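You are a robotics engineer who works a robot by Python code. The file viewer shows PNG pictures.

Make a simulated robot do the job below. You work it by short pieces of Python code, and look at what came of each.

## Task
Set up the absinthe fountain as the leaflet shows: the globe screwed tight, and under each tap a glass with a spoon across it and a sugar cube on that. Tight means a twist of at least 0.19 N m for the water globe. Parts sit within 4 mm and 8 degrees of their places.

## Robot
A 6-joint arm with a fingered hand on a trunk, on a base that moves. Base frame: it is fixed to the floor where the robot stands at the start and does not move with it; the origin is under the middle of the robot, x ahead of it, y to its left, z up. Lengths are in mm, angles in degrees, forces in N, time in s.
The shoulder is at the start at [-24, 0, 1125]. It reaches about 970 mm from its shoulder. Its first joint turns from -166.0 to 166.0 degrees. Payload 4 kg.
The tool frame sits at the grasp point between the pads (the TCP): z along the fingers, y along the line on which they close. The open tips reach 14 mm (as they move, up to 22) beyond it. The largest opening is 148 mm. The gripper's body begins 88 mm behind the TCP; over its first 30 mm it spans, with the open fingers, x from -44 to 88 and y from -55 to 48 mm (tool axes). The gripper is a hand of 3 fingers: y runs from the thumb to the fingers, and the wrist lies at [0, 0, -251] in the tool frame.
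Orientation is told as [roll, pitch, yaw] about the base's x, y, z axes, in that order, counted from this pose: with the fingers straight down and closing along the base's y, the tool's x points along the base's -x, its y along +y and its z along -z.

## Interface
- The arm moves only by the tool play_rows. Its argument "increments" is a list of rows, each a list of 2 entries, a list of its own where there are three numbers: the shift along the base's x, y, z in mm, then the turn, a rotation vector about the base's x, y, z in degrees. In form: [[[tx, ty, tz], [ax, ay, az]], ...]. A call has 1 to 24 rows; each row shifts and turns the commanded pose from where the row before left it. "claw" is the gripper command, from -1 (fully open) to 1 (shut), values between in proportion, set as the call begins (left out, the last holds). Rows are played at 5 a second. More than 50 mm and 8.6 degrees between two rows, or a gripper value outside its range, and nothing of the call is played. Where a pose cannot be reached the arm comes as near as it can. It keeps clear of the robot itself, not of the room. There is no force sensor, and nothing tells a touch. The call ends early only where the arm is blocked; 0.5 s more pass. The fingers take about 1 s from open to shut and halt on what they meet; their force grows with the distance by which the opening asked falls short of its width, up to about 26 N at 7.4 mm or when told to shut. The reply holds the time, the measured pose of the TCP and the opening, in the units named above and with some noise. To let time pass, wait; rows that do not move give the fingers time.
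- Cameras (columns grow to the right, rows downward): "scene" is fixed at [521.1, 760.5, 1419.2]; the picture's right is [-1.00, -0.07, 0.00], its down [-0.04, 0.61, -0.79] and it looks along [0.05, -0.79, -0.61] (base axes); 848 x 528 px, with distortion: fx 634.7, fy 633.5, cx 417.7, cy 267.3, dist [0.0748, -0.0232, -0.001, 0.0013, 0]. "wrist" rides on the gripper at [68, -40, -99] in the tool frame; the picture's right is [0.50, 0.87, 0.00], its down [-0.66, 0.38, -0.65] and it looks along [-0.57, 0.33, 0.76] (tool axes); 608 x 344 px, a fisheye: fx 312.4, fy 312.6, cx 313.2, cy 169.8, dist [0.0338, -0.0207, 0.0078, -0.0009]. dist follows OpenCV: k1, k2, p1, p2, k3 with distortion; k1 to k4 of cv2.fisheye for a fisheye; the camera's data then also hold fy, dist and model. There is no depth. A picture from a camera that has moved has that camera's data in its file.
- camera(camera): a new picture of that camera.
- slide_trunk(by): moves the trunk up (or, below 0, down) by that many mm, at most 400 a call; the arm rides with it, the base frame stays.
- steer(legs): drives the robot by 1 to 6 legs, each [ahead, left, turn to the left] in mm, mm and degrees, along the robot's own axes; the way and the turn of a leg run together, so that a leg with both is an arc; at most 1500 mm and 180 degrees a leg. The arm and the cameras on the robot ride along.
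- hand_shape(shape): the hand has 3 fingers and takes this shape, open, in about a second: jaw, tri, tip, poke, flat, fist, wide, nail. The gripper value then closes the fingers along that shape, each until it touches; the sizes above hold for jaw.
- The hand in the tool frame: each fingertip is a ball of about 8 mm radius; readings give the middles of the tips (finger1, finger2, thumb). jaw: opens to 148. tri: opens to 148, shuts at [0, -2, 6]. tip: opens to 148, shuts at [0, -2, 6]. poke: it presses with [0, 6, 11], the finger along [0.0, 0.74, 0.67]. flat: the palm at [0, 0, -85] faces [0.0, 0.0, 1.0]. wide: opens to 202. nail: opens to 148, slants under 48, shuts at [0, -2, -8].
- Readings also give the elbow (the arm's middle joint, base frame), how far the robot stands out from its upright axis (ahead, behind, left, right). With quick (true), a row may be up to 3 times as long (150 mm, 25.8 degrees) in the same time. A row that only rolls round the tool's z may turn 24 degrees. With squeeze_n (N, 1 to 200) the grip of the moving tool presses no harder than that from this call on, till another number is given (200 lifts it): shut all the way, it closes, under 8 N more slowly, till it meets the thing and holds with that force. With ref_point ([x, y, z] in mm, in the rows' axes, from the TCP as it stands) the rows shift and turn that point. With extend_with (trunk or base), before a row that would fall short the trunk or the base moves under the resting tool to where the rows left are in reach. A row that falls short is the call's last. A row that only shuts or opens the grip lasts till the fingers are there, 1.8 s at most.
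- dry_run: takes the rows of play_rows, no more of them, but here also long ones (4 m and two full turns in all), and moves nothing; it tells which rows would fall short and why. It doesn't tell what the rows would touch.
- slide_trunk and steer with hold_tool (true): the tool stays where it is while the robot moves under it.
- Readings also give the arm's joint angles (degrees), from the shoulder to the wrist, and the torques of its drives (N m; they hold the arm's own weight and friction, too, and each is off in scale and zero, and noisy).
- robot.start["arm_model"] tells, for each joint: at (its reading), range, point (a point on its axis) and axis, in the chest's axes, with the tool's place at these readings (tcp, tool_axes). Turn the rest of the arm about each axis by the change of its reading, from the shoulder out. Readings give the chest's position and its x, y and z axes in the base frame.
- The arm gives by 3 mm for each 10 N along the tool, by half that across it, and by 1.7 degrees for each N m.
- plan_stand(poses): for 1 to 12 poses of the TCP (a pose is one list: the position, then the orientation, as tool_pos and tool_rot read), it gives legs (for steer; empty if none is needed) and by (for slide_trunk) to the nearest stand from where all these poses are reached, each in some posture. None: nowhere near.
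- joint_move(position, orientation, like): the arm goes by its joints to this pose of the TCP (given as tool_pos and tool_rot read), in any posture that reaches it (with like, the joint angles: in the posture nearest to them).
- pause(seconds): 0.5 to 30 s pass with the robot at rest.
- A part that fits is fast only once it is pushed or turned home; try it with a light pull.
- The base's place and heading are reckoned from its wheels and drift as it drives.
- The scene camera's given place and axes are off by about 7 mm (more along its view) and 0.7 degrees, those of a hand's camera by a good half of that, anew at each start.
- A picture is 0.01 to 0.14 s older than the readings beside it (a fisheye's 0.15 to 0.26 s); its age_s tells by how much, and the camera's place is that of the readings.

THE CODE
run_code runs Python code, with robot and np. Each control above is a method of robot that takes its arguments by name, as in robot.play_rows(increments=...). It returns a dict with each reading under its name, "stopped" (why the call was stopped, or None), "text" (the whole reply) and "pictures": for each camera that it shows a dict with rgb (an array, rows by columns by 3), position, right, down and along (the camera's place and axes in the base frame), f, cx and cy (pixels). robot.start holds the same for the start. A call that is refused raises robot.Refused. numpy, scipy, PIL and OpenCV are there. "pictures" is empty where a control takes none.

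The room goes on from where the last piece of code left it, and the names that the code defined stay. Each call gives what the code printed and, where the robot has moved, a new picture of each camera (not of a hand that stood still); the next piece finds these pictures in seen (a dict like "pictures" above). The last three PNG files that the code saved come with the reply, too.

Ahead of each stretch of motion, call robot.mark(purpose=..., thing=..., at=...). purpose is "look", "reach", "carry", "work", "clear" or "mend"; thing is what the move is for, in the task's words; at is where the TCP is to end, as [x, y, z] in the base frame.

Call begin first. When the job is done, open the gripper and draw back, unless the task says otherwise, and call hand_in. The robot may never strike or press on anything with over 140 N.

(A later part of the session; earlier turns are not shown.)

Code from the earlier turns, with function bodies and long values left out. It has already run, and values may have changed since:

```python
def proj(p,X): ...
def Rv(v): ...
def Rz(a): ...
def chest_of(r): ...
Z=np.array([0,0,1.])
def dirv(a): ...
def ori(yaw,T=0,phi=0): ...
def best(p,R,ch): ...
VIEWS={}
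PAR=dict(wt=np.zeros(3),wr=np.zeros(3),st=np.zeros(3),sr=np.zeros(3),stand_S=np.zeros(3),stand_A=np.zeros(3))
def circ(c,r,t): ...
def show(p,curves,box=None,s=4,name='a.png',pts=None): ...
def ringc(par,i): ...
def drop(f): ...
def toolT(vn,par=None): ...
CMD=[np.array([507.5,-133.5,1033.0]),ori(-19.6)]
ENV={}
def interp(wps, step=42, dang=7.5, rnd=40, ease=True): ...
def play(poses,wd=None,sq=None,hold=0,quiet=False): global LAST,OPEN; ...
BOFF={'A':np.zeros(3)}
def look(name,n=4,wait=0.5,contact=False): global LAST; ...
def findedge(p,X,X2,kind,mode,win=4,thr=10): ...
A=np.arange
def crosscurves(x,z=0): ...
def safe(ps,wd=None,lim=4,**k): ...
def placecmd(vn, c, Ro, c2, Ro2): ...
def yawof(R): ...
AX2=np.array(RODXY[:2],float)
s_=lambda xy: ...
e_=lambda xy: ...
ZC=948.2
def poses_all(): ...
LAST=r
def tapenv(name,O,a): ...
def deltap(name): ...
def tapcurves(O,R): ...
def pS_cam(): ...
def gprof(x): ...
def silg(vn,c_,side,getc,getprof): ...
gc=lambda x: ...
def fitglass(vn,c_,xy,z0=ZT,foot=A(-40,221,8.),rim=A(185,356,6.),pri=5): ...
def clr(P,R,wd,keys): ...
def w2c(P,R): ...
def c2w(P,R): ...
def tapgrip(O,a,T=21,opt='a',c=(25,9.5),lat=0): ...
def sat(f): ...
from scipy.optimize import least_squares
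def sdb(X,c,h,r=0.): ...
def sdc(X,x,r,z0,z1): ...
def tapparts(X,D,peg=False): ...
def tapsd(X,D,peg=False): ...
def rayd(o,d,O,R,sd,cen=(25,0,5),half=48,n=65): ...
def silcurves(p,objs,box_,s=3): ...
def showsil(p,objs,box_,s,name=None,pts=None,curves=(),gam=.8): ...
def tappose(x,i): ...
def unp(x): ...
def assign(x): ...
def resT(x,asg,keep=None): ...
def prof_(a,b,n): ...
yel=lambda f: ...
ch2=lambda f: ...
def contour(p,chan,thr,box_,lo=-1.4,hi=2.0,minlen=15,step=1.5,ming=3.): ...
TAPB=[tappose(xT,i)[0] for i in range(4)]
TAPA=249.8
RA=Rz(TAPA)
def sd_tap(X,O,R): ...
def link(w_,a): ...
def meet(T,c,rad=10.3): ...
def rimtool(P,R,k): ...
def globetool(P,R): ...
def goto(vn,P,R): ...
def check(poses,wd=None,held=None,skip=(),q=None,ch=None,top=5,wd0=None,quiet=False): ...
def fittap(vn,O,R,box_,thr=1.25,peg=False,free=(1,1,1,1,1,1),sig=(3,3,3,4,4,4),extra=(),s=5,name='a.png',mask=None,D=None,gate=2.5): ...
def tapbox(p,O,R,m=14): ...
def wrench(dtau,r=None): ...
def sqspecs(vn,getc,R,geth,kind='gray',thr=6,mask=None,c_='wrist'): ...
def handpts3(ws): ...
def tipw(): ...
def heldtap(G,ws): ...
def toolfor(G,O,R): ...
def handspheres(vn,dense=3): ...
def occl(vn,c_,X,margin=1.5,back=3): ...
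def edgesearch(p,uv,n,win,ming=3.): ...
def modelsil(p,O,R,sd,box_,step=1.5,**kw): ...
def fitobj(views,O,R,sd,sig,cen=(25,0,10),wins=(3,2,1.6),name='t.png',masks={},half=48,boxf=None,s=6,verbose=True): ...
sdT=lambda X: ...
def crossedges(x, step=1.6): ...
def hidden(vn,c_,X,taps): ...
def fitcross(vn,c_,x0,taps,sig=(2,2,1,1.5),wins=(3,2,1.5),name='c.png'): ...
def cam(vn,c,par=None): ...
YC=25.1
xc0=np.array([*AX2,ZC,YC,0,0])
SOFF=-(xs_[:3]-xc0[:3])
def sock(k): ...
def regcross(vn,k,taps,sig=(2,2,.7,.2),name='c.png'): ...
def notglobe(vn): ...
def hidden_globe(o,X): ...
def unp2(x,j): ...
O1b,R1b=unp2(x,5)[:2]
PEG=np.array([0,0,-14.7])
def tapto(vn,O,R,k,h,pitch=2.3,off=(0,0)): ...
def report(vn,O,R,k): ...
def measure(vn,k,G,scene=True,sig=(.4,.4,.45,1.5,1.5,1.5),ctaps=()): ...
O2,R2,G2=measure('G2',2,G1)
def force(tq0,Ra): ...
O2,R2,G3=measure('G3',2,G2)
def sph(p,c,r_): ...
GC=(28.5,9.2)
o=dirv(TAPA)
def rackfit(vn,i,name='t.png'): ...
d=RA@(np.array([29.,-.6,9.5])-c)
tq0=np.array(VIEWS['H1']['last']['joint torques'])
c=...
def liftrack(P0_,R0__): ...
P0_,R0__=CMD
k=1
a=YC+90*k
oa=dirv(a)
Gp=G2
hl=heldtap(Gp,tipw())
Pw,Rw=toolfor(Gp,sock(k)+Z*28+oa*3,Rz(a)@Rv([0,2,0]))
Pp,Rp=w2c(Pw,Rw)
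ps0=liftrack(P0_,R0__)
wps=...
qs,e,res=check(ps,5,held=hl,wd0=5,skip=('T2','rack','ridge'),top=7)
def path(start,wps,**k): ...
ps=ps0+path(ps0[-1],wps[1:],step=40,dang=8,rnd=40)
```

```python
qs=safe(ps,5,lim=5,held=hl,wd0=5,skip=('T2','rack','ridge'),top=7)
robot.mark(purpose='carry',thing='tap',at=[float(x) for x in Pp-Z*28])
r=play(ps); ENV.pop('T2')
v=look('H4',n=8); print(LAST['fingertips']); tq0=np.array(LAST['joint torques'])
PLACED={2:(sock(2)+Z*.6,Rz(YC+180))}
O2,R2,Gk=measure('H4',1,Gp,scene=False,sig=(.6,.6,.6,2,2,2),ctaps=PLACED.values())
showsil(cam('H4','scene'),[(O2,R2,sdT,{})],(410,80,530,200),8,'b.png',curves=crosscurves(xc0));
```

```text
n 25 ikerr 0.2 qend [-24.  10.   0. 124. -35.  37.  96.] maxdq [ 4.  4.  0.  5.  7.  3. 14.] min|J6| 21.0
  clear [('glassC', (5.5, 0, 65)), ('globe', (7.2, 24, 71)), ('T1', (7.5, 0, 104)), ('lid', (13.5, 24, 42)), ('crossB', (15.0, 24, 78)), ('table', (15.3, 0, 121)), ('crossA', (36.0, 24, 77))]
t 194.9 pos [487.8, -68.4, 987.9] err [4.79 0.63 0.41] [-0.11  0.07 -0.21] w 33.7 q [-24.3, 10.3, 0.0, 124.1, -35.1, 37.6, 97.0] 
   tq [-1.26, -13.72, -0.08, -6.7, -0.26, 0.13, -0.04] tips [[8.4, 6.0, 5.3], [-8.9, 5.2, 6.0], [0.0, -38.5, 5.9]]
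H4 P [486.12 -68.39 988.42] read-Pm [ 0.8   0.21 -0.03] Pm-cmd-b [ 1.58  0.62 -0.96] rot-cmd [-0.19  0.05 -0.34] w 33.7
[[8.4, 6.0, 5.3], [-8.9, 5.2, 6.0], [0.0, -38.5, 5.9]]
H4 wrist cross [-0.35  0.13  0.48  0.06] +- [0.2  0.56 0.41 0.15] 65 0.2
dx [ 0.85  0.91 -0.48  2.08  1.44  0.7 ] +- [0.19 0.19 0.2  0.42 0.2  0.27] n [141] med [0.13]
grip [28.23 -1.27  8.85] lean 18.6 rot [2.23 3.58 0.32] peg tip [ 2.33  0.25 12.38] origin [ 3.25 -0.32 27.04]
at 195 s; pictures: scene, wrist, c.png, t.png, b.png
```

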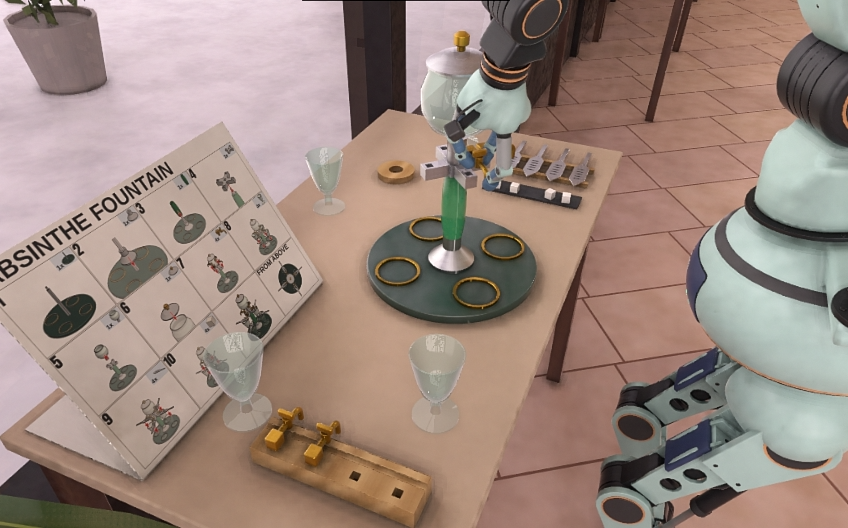

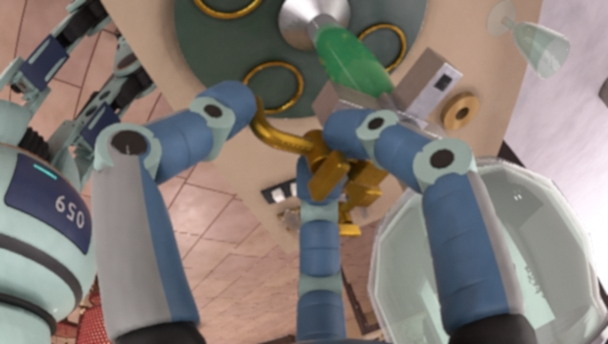

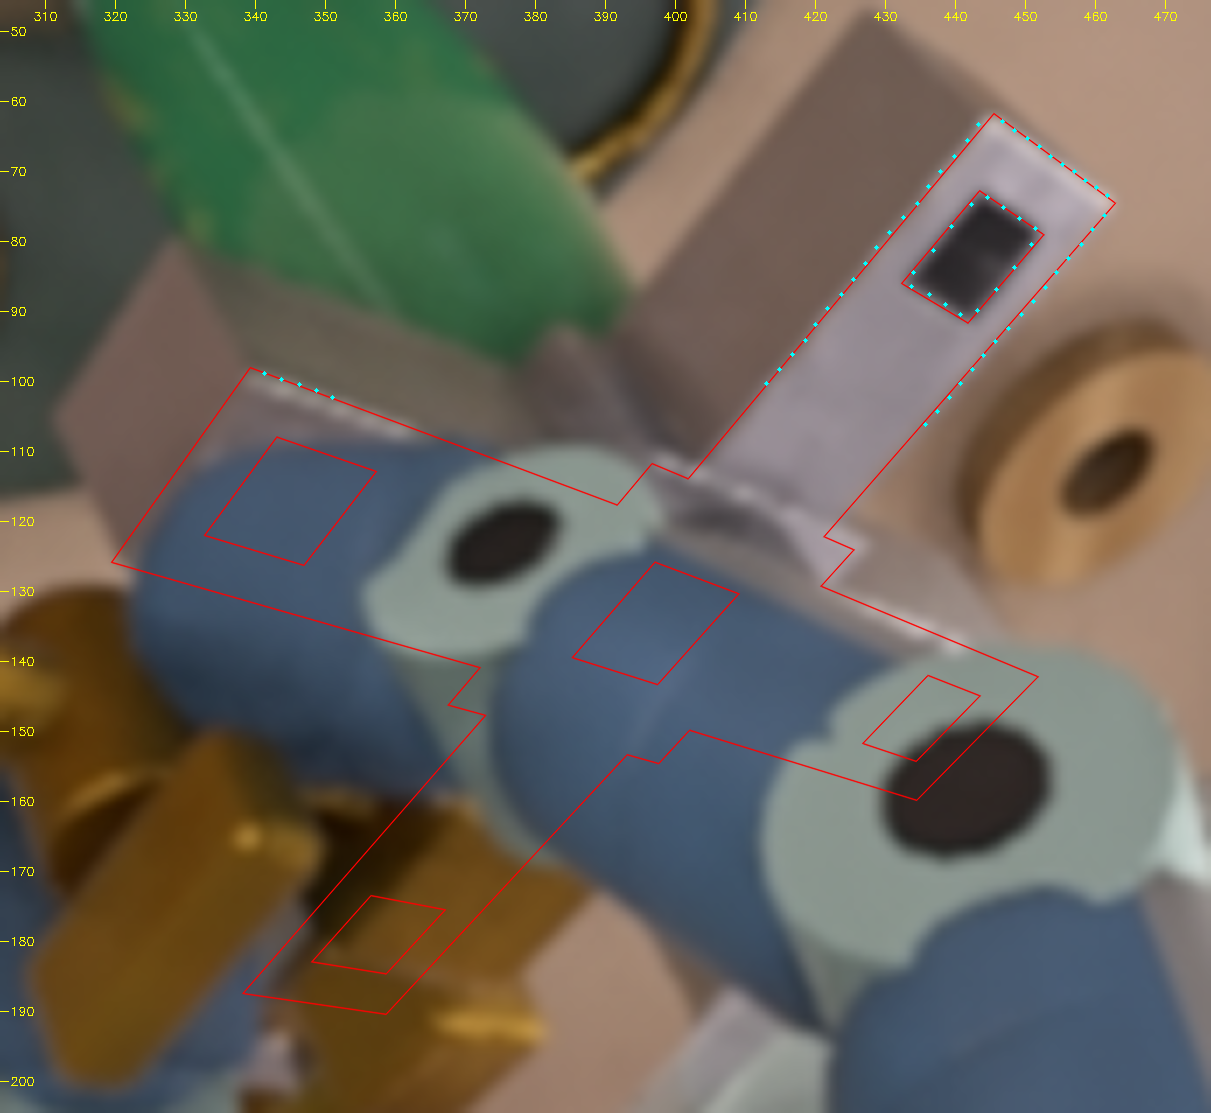

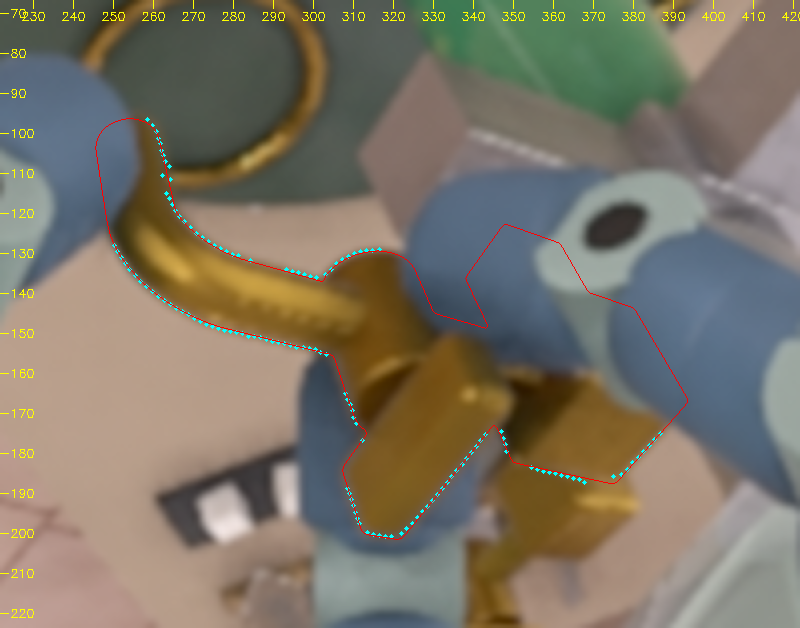

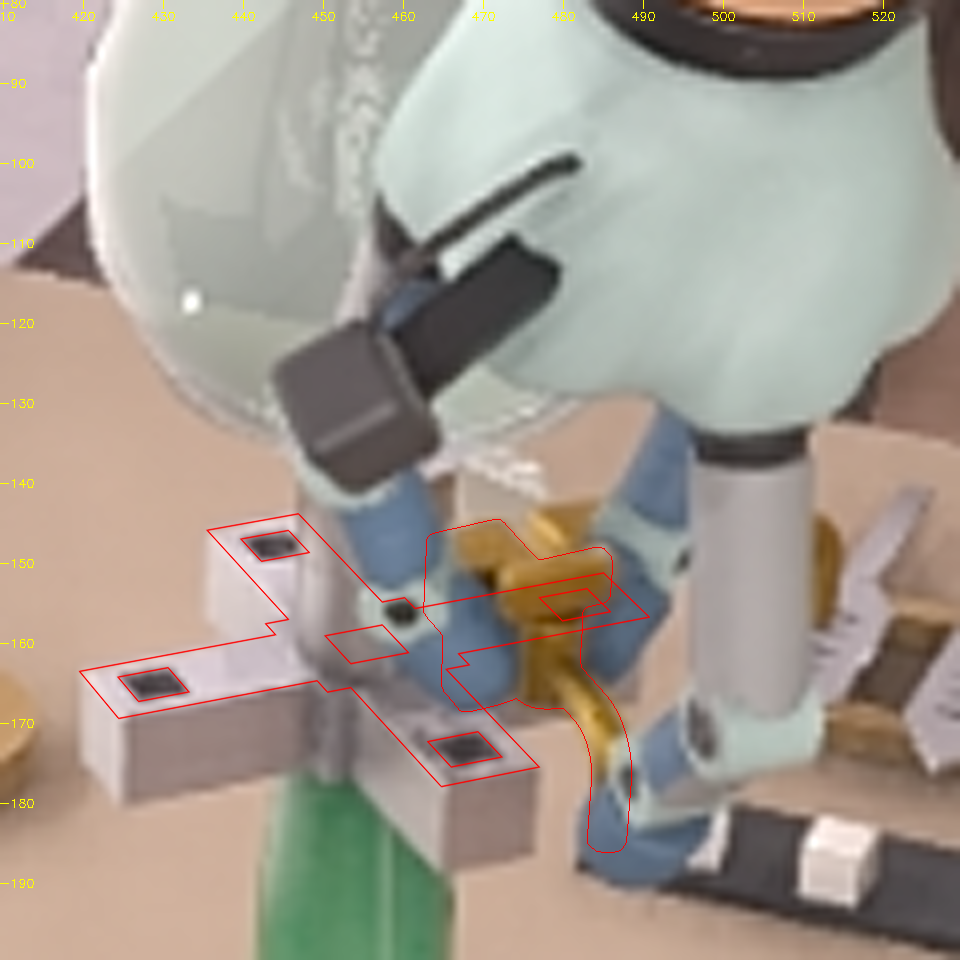

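```python
def hid_far(vn,X,taps):
    o=cam(vn,'wrist')['position']; h=hidden(vn,'wrist',X,taps); d=X-o; t=np.linspace(.05,.98,120); Y=o+d[:,None]*t[None,:,None]; Y2=Y.reshape(-1,3)
    for k_ in ('col','crossA','crossB','bell'): h|=(ENV[k_][0](Y2,*ENV[k_][1:]).reshape(len(X),-1)<3).any(1)
    return h
def regall(vn,taps,yaw,name='c.png',fixoff=None):
    VIEWS[vn]['soff']=SOFF; xc=np.array([*AX2,ZC,yaw]); e0=PAR['e_'+vn].copy(); sg=np.array([1.5,1.5,1.5,.09,.09,.09]); e=e0.copy(); ro=np.zeros(3) if fixoff is None else fixoff
    drop(lambda o:o[0]==vn)
    def cm(e): par=dict(PAR); par['e_'+vn]=e; return cam(vn,'wrist',par)
    ts=A(0,360,7.); RX=np.vstack([circ(ringc(PAR,i)+ro,PAR['base'][5],ts) for i in range(4)]); RX2=np.vstack([circ(ringc(PAR,i)+ro,PAR['base'][5],ts+.1) for i in range(4)])
    for win in (3,2,1.5):
        p=cm(e); X,T_,K=crossedges(xc); uv=proj(p,X); tg=proj(p,X+T_*.1)-uv; tg/=np.linalg.norm(tg,axis=1)[:,None]; n=np.c_[-tg[:,1],tg[:,0]]
        u2,ok=edgesearch(p,uv,n,win,5); ok&=~hidden(vn,'wrist',X,taps)
        ur,nr,okr=findedge(p,RX,RX2,'gold','ridge',win+2,25); okr&=~hid_far(vn,RX,taps); fs=.2*win+.05
        def res(e): q=cm(e); return ((proj(q,X[ok])-u2[ok])*n[ok]).sum(1),((proj(q,RX[okr])-ur[okr])*nr[okr]).sum(1)
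        rb=lambda r_:np.sign(r_)*fs*np.sqrt(np.log1p((r_/fs)**2))
        f_=lambda e:np.r_[rb(res(e)[0])*2,rb(res(e)[1])*1.,e/sg]
        jac=lambda e:np.array([(f_(e+d*sg*.01)-f_(e-d*sg*.01))/(.02*(d@sg)) for d in np.eye(6)]).T
        sol=least_squares(f_,e,jac=jac,x_scale=sg,max_nfev=15); e=sol.x
    print(vn,'e',e,'was',e0[:3],'+-',np.sqrt(np.diag(np.linalg.inv(sol.jac.T@sol.jac)))[:3],ok.sum(),okr.sum(),[float(np.median(np.abs(r_)).round(2)) for r_ in res(e)])
    if name: show(cm(e),crosscurves(np.r_[xc,0,0])+[circ(ringc(PAR,i)+ro,35.7,A(0,361,5.)) for i in range(4)],[170,0,500,220],4,name,np.vstack([u2[ok],ur[okr]]))
    return e
for vn,(O_,R_) in (('G1',(O1b,R1b)),):
    regall(vn,[(O_,R_)],YC,None)
for vn,G_ in (('G2',G2),('G3',G3)):
    P,R=toolT(vn); regall(vn,[(P+R@G_[0],R@G_[1])],YC,None)
xs4=fitcross('H4','scene',xc0,[(O2,R2)]+list(PLACED.values()),sig=(.3,.3,.05,1.5),name='b.png')
e=regall('H4',[(O2,R2)]+list(PLACED.values()),xs4[3])
```

```text
G1 e [-1.24 -0.46  0.42 -0.02 -0.03  0.02] was [-1.31 -0.48  0.53] +- [0.27 0.13 0.21] 79 79 [0.19, 0.17]
G2 e [-1.16 -1.06  0.22 -0.01 -0.03  0.04] was [-1.22 -1.12  0.33] +- [0.24 0.14 0.16] 91 81 [0.12, 0.14]
G3 e [-1.32 -0.28  1.11 -0.04 -0.09  0.04] was [-1.37 -0.38  1.27] +- [0.23 0.13 0.16] 105 81 [0.19, 0.16]
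H4 scene cross [ 0.01 -0.22  0.01  0.73] +- [0.17 0.19 0.05 0.25] 146 0.21
H4 e [ 0.23 -0.27 -0.93  0.01 -0.05  0.06] was [ 0.39 -0.11 -0.48] +- [0.22 0.47 0.37] 66 80 [0.19, 0.15]
at 195 s; pictures: b.png, c.png
```

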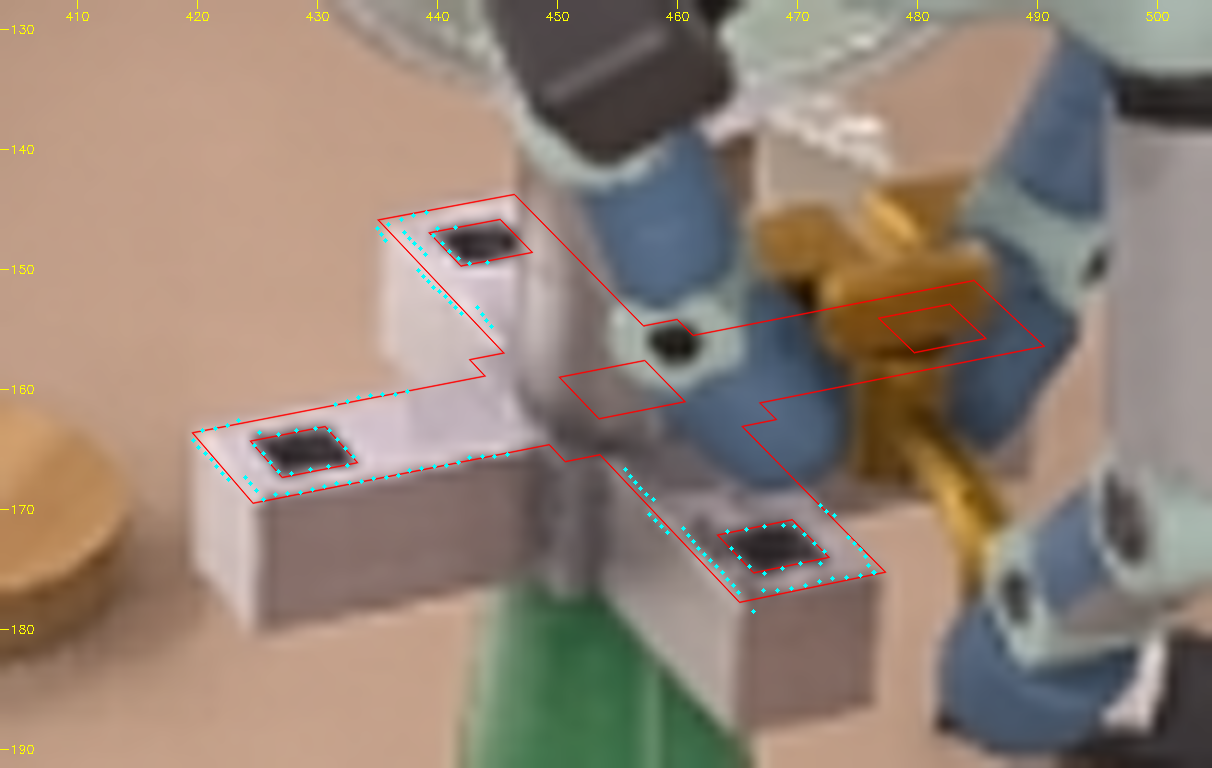

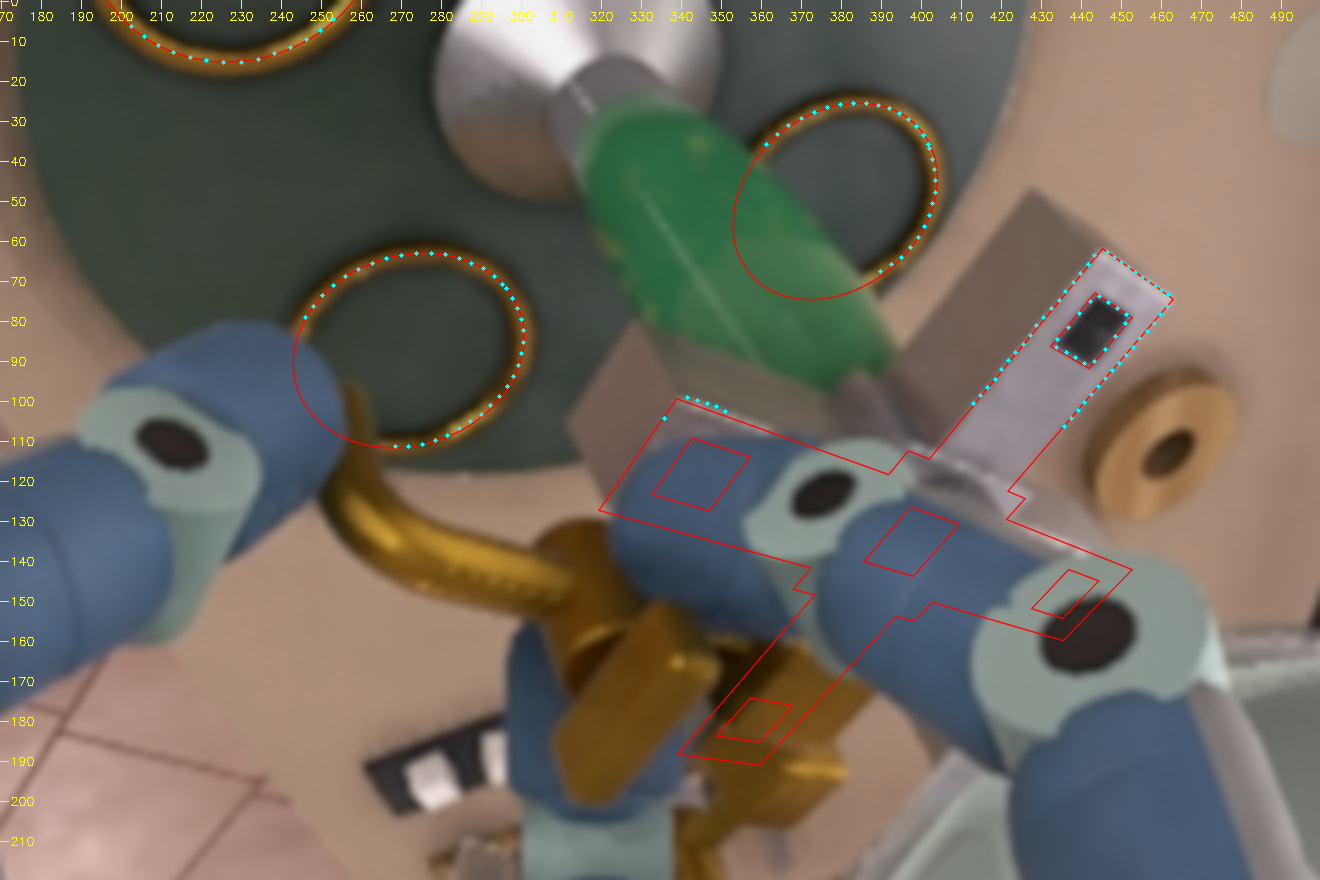

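```python
YC=25.7; xc0=np.array([*AX2,ZC,YC,0,0]); PLACED={2:(sock(2)+Z*.6,Rz(YC+180)@Rv([0,1.5,0]))}; ENV['t2']=(sd_tap,*PLACED[2])
def measure(vn,k,G,scene=True,sig=(.4,.4,.45,1.5,1.5,1.5),smask=None,sw=1.2):
    P,R=toolT(vn); PAR['e_'+vn]=regall(vn,[(P+R@G[0],R@G[1])]+list(PLACED.values()),YC); P,R=toolT(vn)
    m=lambda uv,X:~hidden_globe(cam(vn,'scene')['position'],X)&(X[:,2]>ZC+.8)&(smask(uv) if smask else True)
    O_,R_=fitobj([(vn,'wrist',.7)]+([(vn,'scene',sw)] if scene else []),P+R@G[0],R@G[1],sdT,sig,cen=(24,0,10),wins=(2.6,2,1.7),masks={(vn,'scene'):m})
    report(vn,O_,R_,k); return O_,R_,(R.T@(O_-P),R.T@R_)
O2,R2,Gk2=measure('H4',1,Gk,scene=False,sig=(.5,.5,.5,1.5,1.5,1.5))
O2,R2,Gk2=measure('H4',1,Gk,scene=True,sig=(.5,.5,.5,1.5,1.5,1.5))
```

```text
H4 e [ 0.18 -0.17 -0.78  0.01 -0.06  0.06] was [ 0.39 -0.11 -0.48] +- [0.2  0.41 0.33] 67 80 [0.21, 0.15]
dx [-0.03  0.07 -0.05  0.17  0.03 -0.07] +- [0.17 0.17 0.2  0.41 0.2  0.26] n [140] med [0.16]
grip [28.26 -1.34  8.9 ] lean 18.6 rot [ 2.36  3.62 -0.29] peg tip [ 2.31  0.09 12.06] origin [ 3.24 -0.52 26.71]
H4 e [ 0.19 -0.2  -0.8   0.01 -0.06  0.06] was [ 0.18 -0.17 -0.78] +- [0.2  0.41 0.34] 67 79 [0.2, 0.16]
dx [-0.04  0.07 -0.05  0.31  0.06 -0.1 ] +- [0.16 0.16 0.18 0.39 0.19 0.24] n [140, 32] med [0.14, 0.11]
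grip [28.27 -1.34  8.91] lean 18.6 rot [ 2.5   3.64 -0.32] peg tip [ 2.27  0.17 12.05] origin [ 3.2  -0.48 26.71]
at 195 s; pictures: c.png, t.png
```

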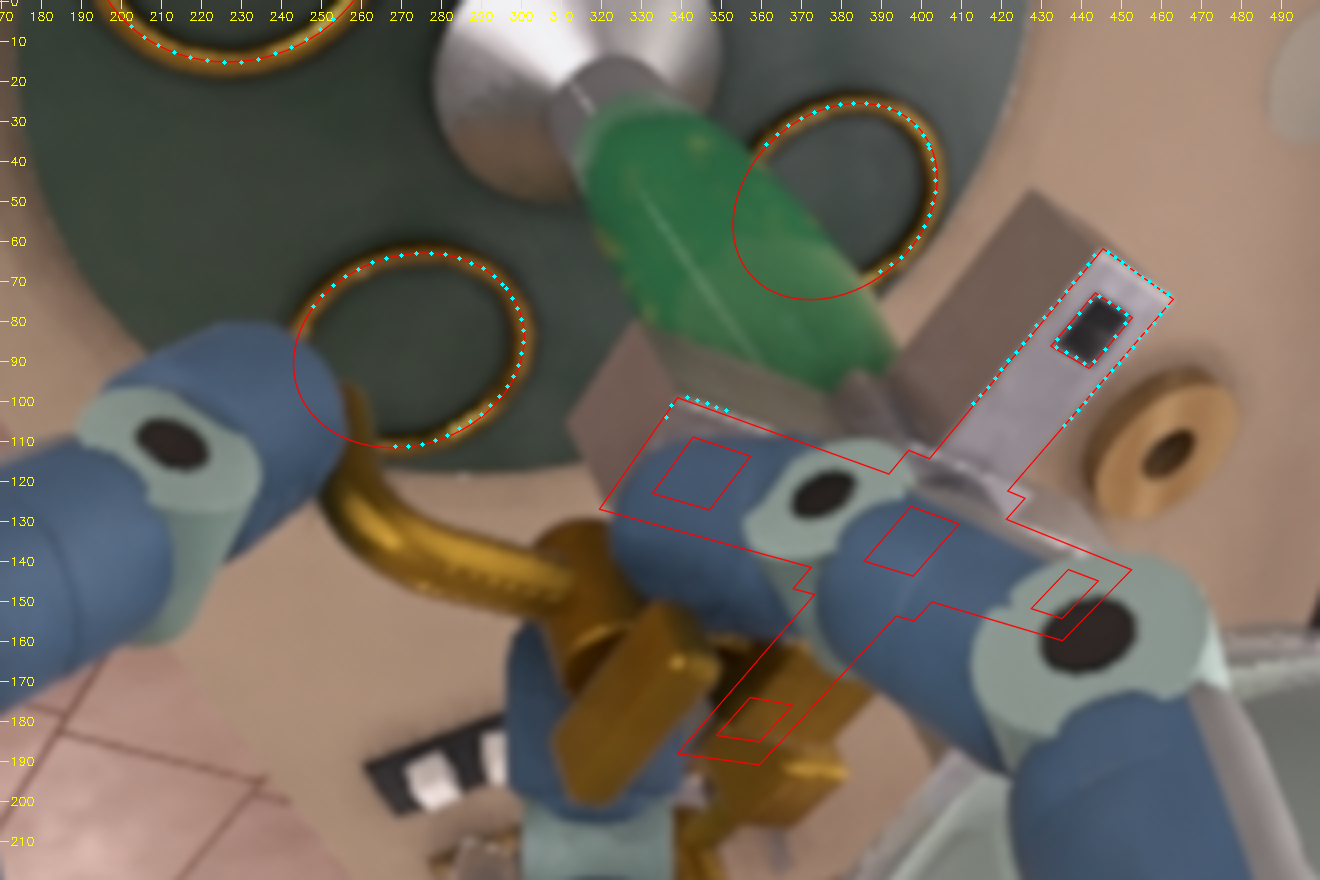

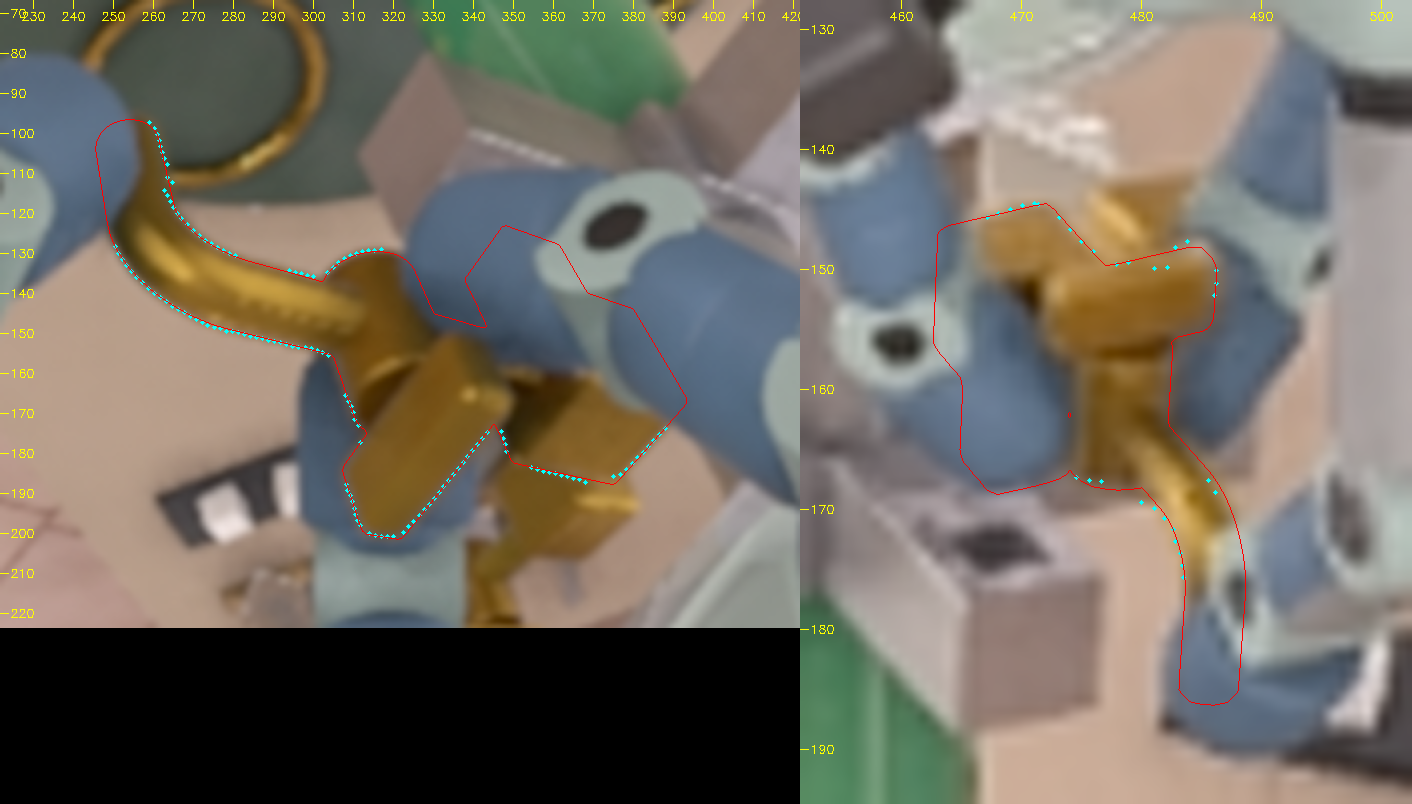

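```python
def tapto(vn,O,R,k,h,pitch=2.3,off=(0,0),roll_=0):
    R2=Rz(YC+90*k)@Rv([roll_,pitch,0]); return placecmd(vn,O+R@PEG,R,sock(k)+Rz(YC+90*k)@[off[0],off[1],h],R2)
P1,R1_=tapto('H4',O2,R2,1,2.0,2.7,roll_=.5); P0_,R0__=CMD; print(P1-P0_)
ps=[(P0_+(P1-P0_)*[.8,.8,.45],R1_),(P0_+(P1-P0_)*[1,1,.85],R1_),(P1,R1_)]
r=play(ps)
v=look('H5',n=8); tq0=np.array(LAST['joint torques'])
O2,R2,Gk=measure('H5',1,Gk2,sig=(.5,.5,.5,1.5,1.5,1.5))
```

```text
[ 0.28 -2.87 -9.46]
t 196.4 pos [486.5, -70.6, 980.0] err [3.21 1.3  1.97] [-0.32 -0.05 -0.17] w 33.7 q [-22.9, 10.2, 0.0, 125.7, -35.4, 33.6, 96.5] 
   tq [-1.12, -13.29, -0.26, -6.28, -0.24, 0.03, -0.11] tips [[8.4, 6.0, 5.3], [-8.9, 5.2, 6.0], [0.0, -38.5, 5.9]]
H5 P [485.55 -71.17 980.05] read-Pm [ 0.93  0.44 -0.24] Pm-cmd-b [0.38 0.76 0.61] rot-cmd [-0.36 -0.04 -0.22] w 33.7
H5 e [ 0.62 -0.6  -0.58  0.02 -0.01  0.03] was [0. 0. 0.] +- [0.23 0.48 0.37] 62 79 [0.29, 0.15]
dx [-0.16  0.1  -0.16 -0.3   0.15  0.49] +- [0.17 0.16 0.19 0.41 0.2  0.23] n [140, 31] med [0.18, 0.2]
grip [28.42 -1.48  9.08] lean 17.9 rot [0.24 3.02 0.58] peg tip [-0.41  0.24  3.32] origin [ 0.36  0.18 18.  ]
at 197 s; pictures: scene, wrist, c.png, t.png
```

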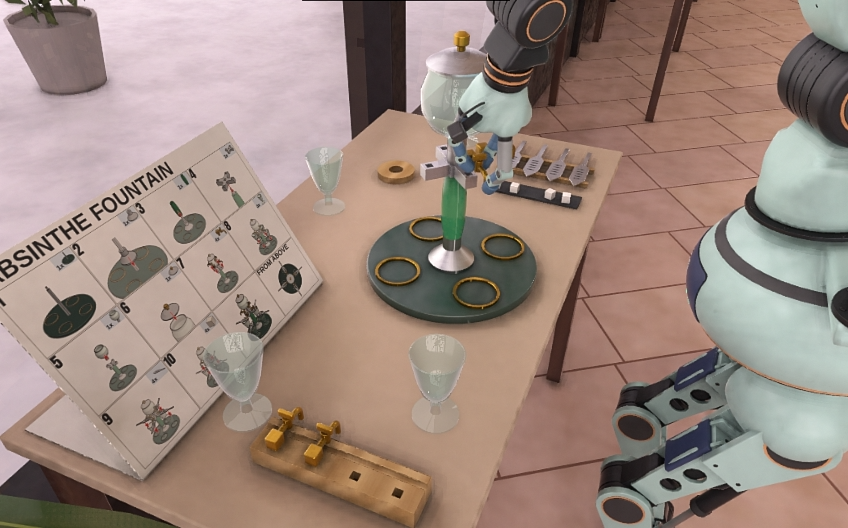

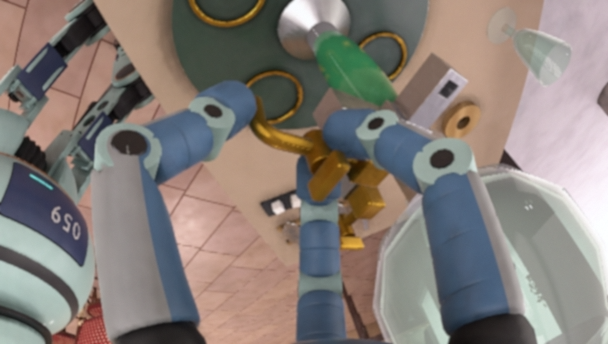

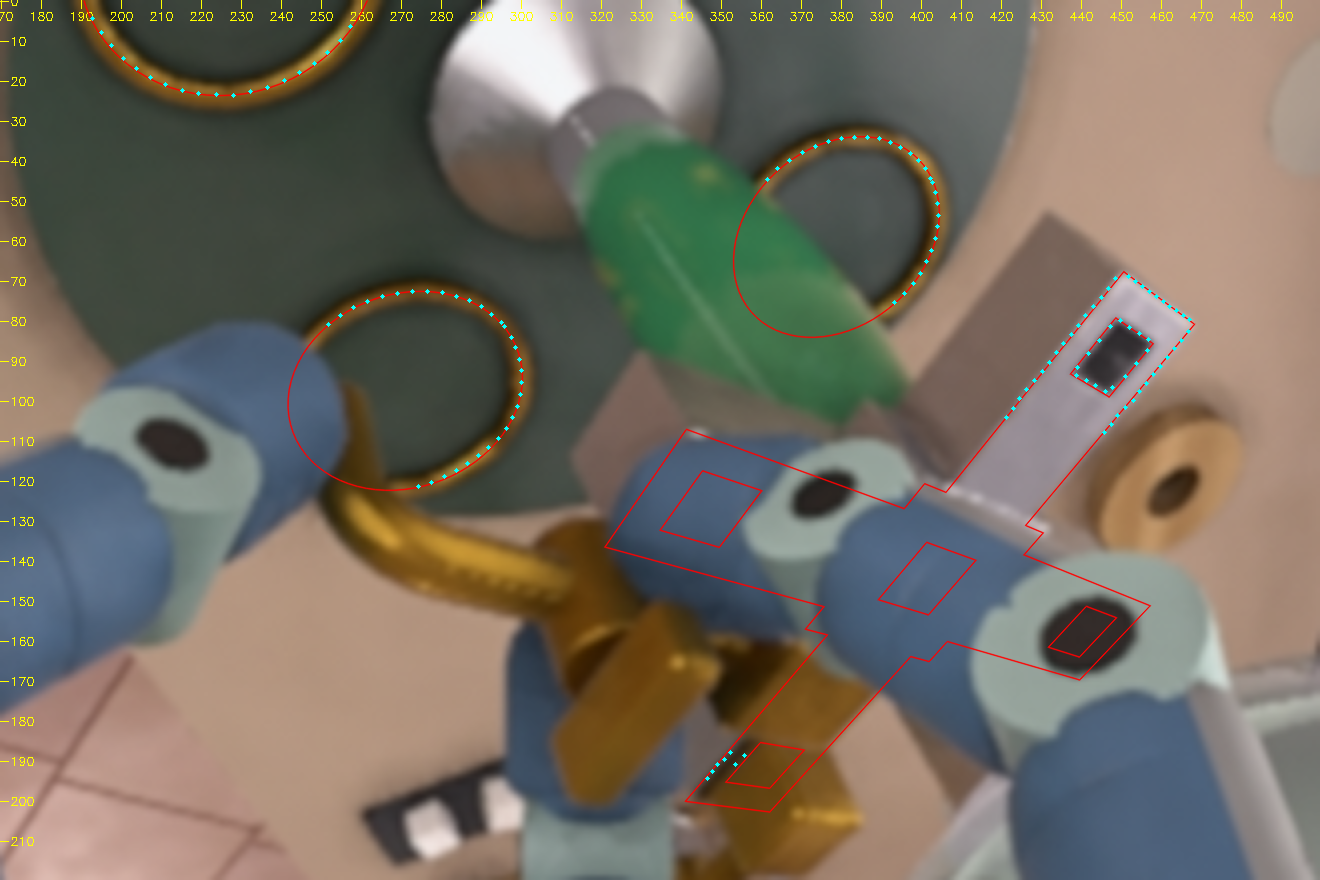

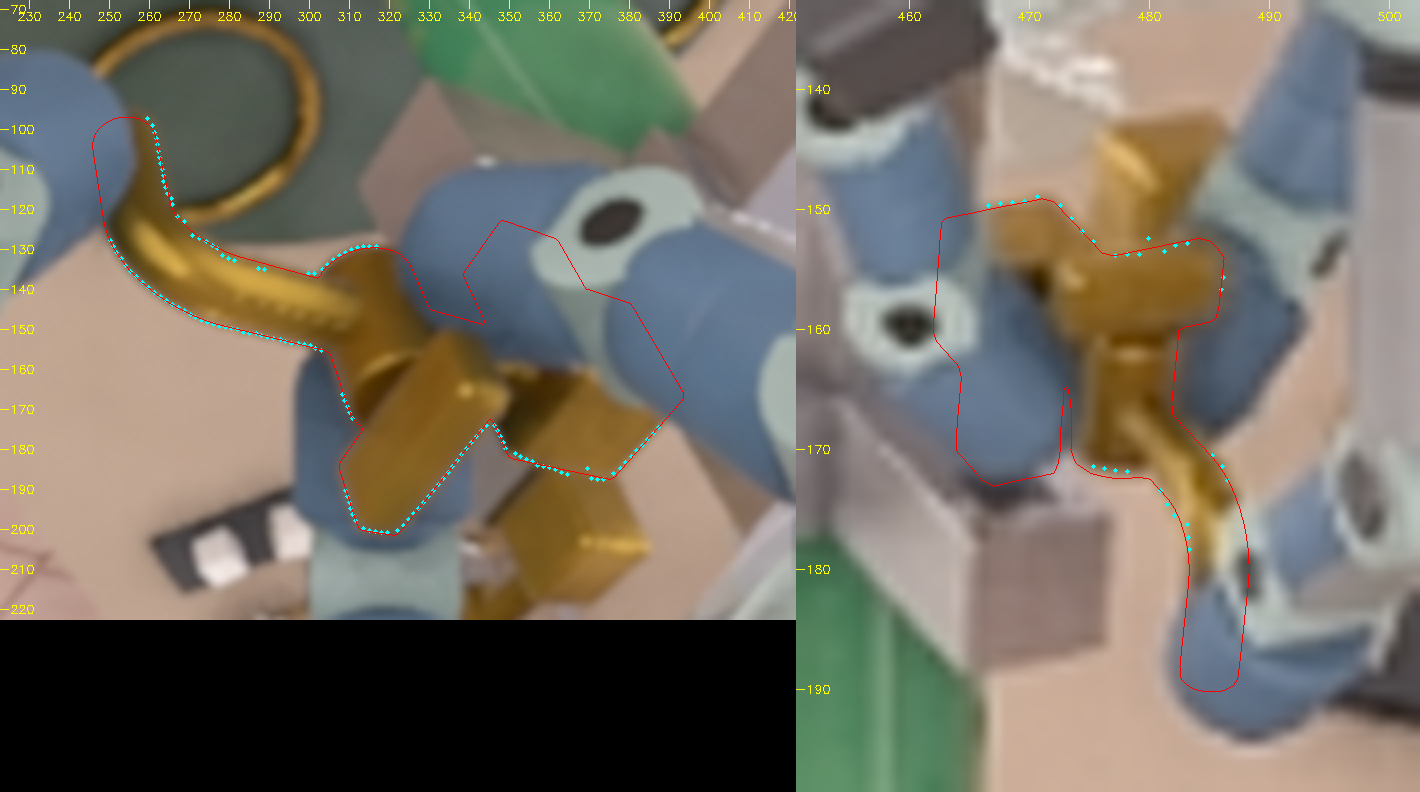

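```python
def insert(k,tip,tq0,nm,G):
    Ra=Rz(YC+90*k); P0_,R0__=CMD; d=Ra@[-tip[0]*.8,-tip[1]*.8,0]; h=tip[2]
    play([(P0_+d-Z*z,R0__) for z in (h*.4,h+.7,h+3.5)]); f1=force(tq0,Ra); print('force',f1)
    if f1[2]<-2.6:
        look(nm+'a',n=6,wait=0,contact=True); measure(nm+'a',k,G,scene=k!=3); return False
    P0_,R0__=CMD
    play([(P0_-Z*z,R0__) for z in (3,6,8.5)]); f1=force(tq0,Ra); print('force',f1)
    if np.linalg.norm(f1)>5:
        look(nm+'b',n=6,wait=0,contact=True); measure(nm+'b',k,G,scene=k!=3); return False
    P0_,R0__=CMD; robot.mark(purpose='work',thing='tap',at=[float(x) for x in P0_-Z*4.5])
    play([(P0_-Z*z,R0__) for z in (2.3,4.5)]); print('force',force(tq0,Ra))
    look(nm+'c',n=6,wait=0,contact=True); measure(nm+'c',k,G,scene=k!=3); return True
tip=(O2+R2@PEG-sock(1))@Rz(YC+90)
print(insert(1,tip,tq0,'H6',Gk))
```

```text
t 197.7 pos [486.6, -71.0, 973.8] err [3.29 0.52 2.59] [-0.32 -0.05 -0.17] w 34.4 q [-22.8, 11.0, 0.0, 126.0, -36.4, 32.8, 97.7] 
   tq [-0.84, -13.26, -0.27, -6.66, -0.21, 0.05, -0.09] tips [[7.9, 5.6, 4.8], [-10.0, 6.2, 6.1], [0.7, -37.2, 4.5]]
force [-0.23 -0.31  0.1 ]
t 198.6 pos [485.8, -72.4, 965.0] err [ 2.49 -0.88  2.29] [-0.32 -0.05 -0.17] w 34.4 q [-22.7, 12.0, 0.0, 126.5, -37.8, 31.5, 99.3] 
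   tq [-0.89, -13.74, -0.49, -5.43, -0.11, 0.01, -0.05] tips [[8.5, 7.0, 5.1], [-10.0, 6.2, 6.1], [0.7, -37.2, 4.5]]
force [1.24 1.61 0.19]
t 199.3 pos [486.2, -71.5, 960.4] err [2.89 0.02 2.19] [-0.32 -0.05 -0.17] w 34.2 q [-22.7, 12.6, 0.0, 126.6, -38.5, 31.0, 100.0] 
   tq [-1.21, -13.4, -0.12, -5.89, -0.04, 0.1, -0.07] tips [[8.5, 7.0, 5.1], [-10.0, 6.2, 6.1], [0.7, -37.2, 4.5]]
force [1.46 0.76 0.45]
H6c P [485.65 -71.36 961.13] read-Pm [ 0.55 -0.14 -0.73] Pm-cmd-b [ 0.34 -0.04  1.32] rot-cmd [-0.39 -0.05 -0.17] w 34.2
H6c e [ 0.01  0.12  0.95 -0.03  0.04  0.05] was [0. 0. 0.] +- [0.2  0.43 0.28] 64 79 [0.23, 0.13]
dx [-1.    0.13  0.26 -1.16 -0.41  0.13] +- [0.16 0.16 0.19 0.38 0.23 0.24] n [149, 30] med [0.23, 0.39]
grip [29.41 -1.6   8.74] lean 17.9 rot [-0.84  2.66  0.81] peg tip [ -0.56   0.03 -13.9 ] origin [0.12 0.25 0.78]
True
at 199 s; pictures: scene, wrist, c.png, t.png
```

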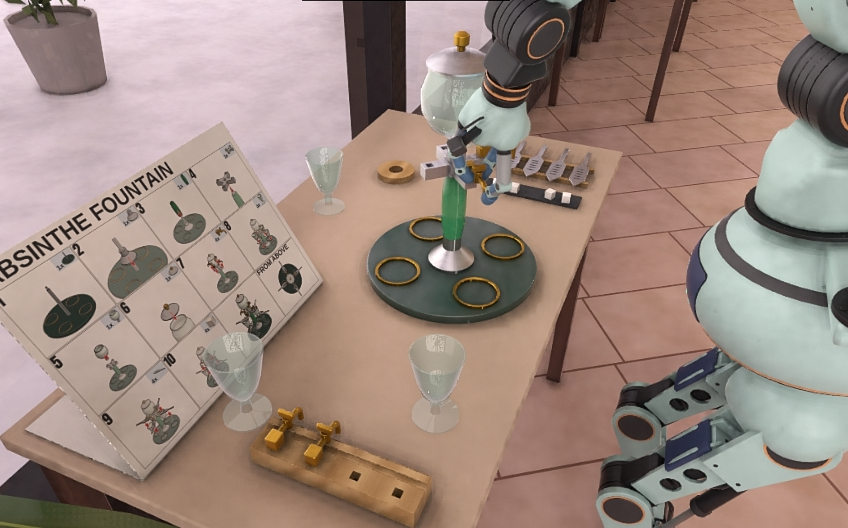

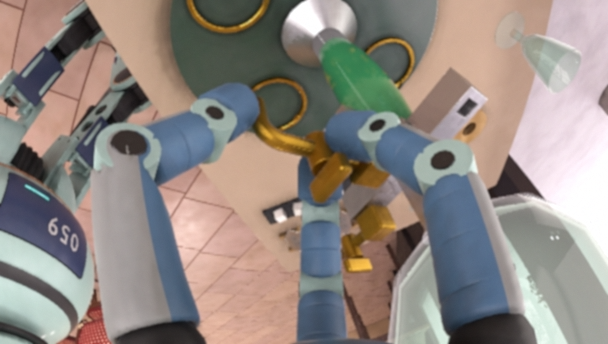

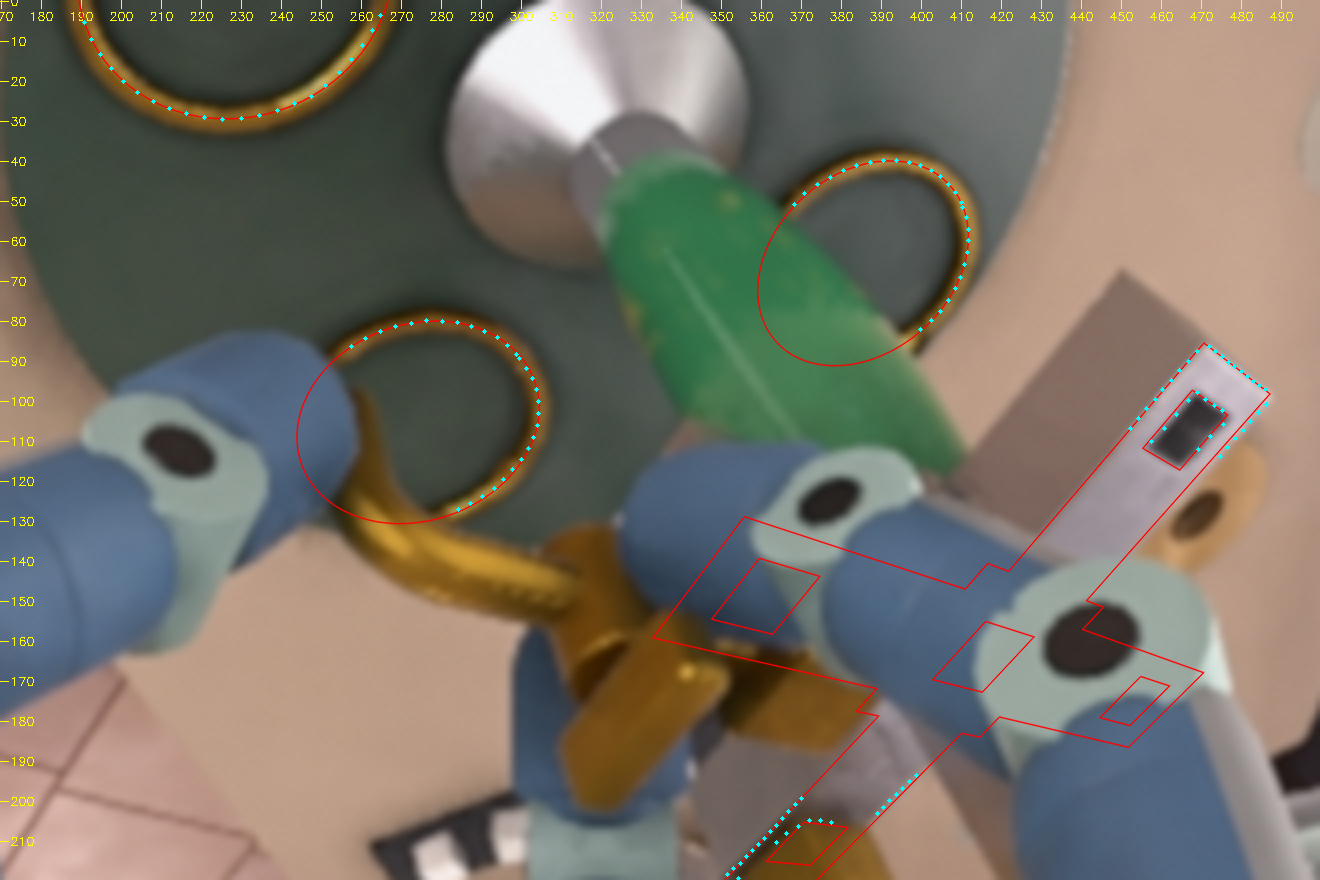

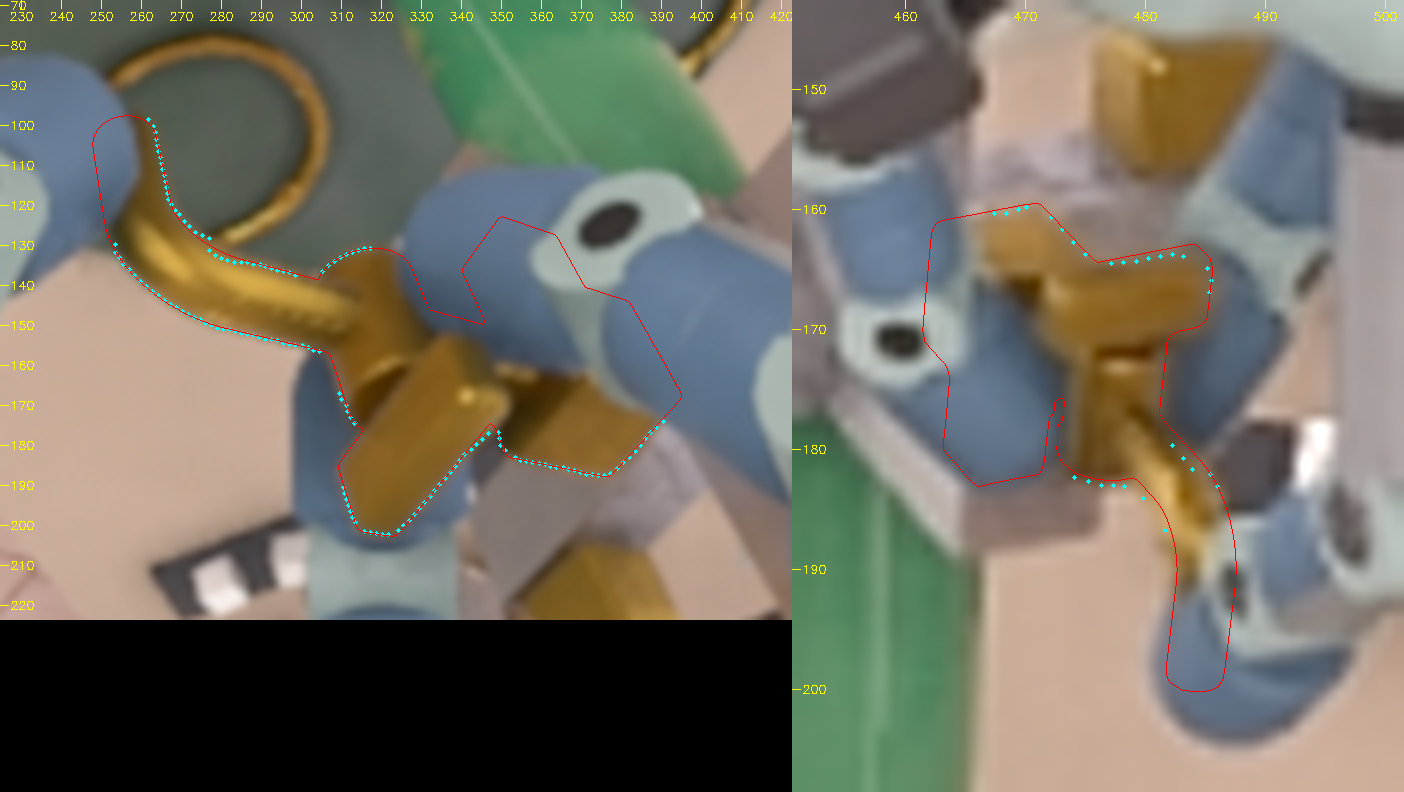

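```python
P0_,R0__=CMD; Ra=Rz(YC+90)
play([(P0_-Z*2.2,R0__)]); print('force',force(tq0,Ra))
PLACED[1]=(sock(1)+Z*.6,Rz(YC+90)@Rv([0,1.5,0])); ENV['t1']=(sd_tap,*PLACED[1])
print(robot.start['arm_model']['joints'][6] if 'joints' in robot.start['arm_model'] else robot.start['arm_model'])
P0_,R0__=CMD; oa=dirv(YC+90)
ps0=[(P0_+Z*z+oa*d,R0__) for z,d in [(2,0),(2.5,.3),(3,1),(16,11)]]
Pw,Rw=tapgrip(TAPB[1],TAPA,22,'b',GC); Pg,Rg=w2c(Pw,Rw); pre=Pg+Z*30-o*2
wps=[(P0_+Z*40+oa*50,Rz(-8)@R0__),(np.array([560,130,980.]),ori(150,8,150)),(pre+Z*70-o*5,Rz(8)@Rg),(pre,Rg)]
ps=ps0+path(ps0[-1],wps,step=42,dang=8,rnd=35)
qs,e,res=check(ps[2:],68,wd0=68,top=5); print(qs[::2].round(0))
print(best(Pg+BOFF['B'],Rg,chest_of(LAST)))
```

```text
t 199.8 pos [486.0, -70.4, 959.2] err [2.69 1.12 3.19] [-0.41 -0.09 -0.18] w 34.2 q [-22.9, 12.7, 0.0, 126.6, -38.9, 30.9, 100.6] 
   tq [-1.73, -12.03, -0.72, -5.03, 0.19, -0.01, -0.04] tips [[8.5, 7.0, 5.1], [-8.8, 6.6, 6.5], [-0.7, -36.2, 4.9]]
force [ 2.58  0.43 -2.61]
{'at': [-15.7, 0.69, 0.0, 124.82, -2.79, 47.2, -72.53], 'range': [[-164.0, 164.0], [-84.0, 118.0], [0.0, 0.0], [2.0, 147.0], [-164.0, 164.0], [-115.0, 115.0], [-172.0, 172.0]], 'point': [[30.0, 0.0, -167.5], [30.0, 0.0, 0.0], [31.3, 0.4, 112.3], [70.9, 11.5, 373.9], [178.9, 41.8, 340.6], [363.0, 93.6, 204.1], [372.3, 93.6, 134.8]], 'axis': [[0.0, 0.0, -1.0], [-0.2705, 0.9627, 0.0], [0.0, 0.0, 0.0], [-0.2705, 0.9627, 0.0], [0.7837, 0.2202, -0.5808], [-0.2975, 0.9539, -0.0397], [0.1323, 0.0, -0.9912]], 'slides': [False, False, False, False, False, False, False], 'tcp': [396.2, 93.6, -44.3], 'tool_axes': [[-0.9912, 0.0, -0.1323], [0.0, 1.0, 0.0], [0.1323, 0.0, -0.9912]]}
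n 19 ikerr 0.3 qend [-38.  55.   0.  77.  25.  31. 168.] maxdq [4. 4. 0. 5. 6. 5. 8.] min|J6| 31.0
  clear [('globe', (4.0, 0, 42)), ('t1', (4.7, 0, 35)), ('T1', (8.2, 18, 11)), ('T0', (17.7, 18, 35)), ('crossB', (21.1, 0, 23))]
[[-23.  13.   0. 127. -39.  31. 101.]
 [-24.  10.   0. 127. -36.  33.  99.]
 [-32.   9.   0. 125. -32.  41. 112.]
 [-35.  14.   0. 117. -26.  43. 124.]
 [-38.  19.   0. 110. -20.  44. 137.]
 [-40.  24.   0. 103. -16.  44. 151.]
 [-40.  31.   0.  94.  -5.  44. 155.]
 [-39.  39.   0.  86.   7.  43. 159.]
 [-39.  47.   0.  78.  18.  41. 163.]
 [-39.  53.   0.  77.  24.  33. 167.]]
(array([-38.1 ,  57.79,   0.  ,  76.37,  26.83,  28.69, 165.5 ]), np.float64(0.1744563091909816))
at 200 s; pictures: scene, wrist
```

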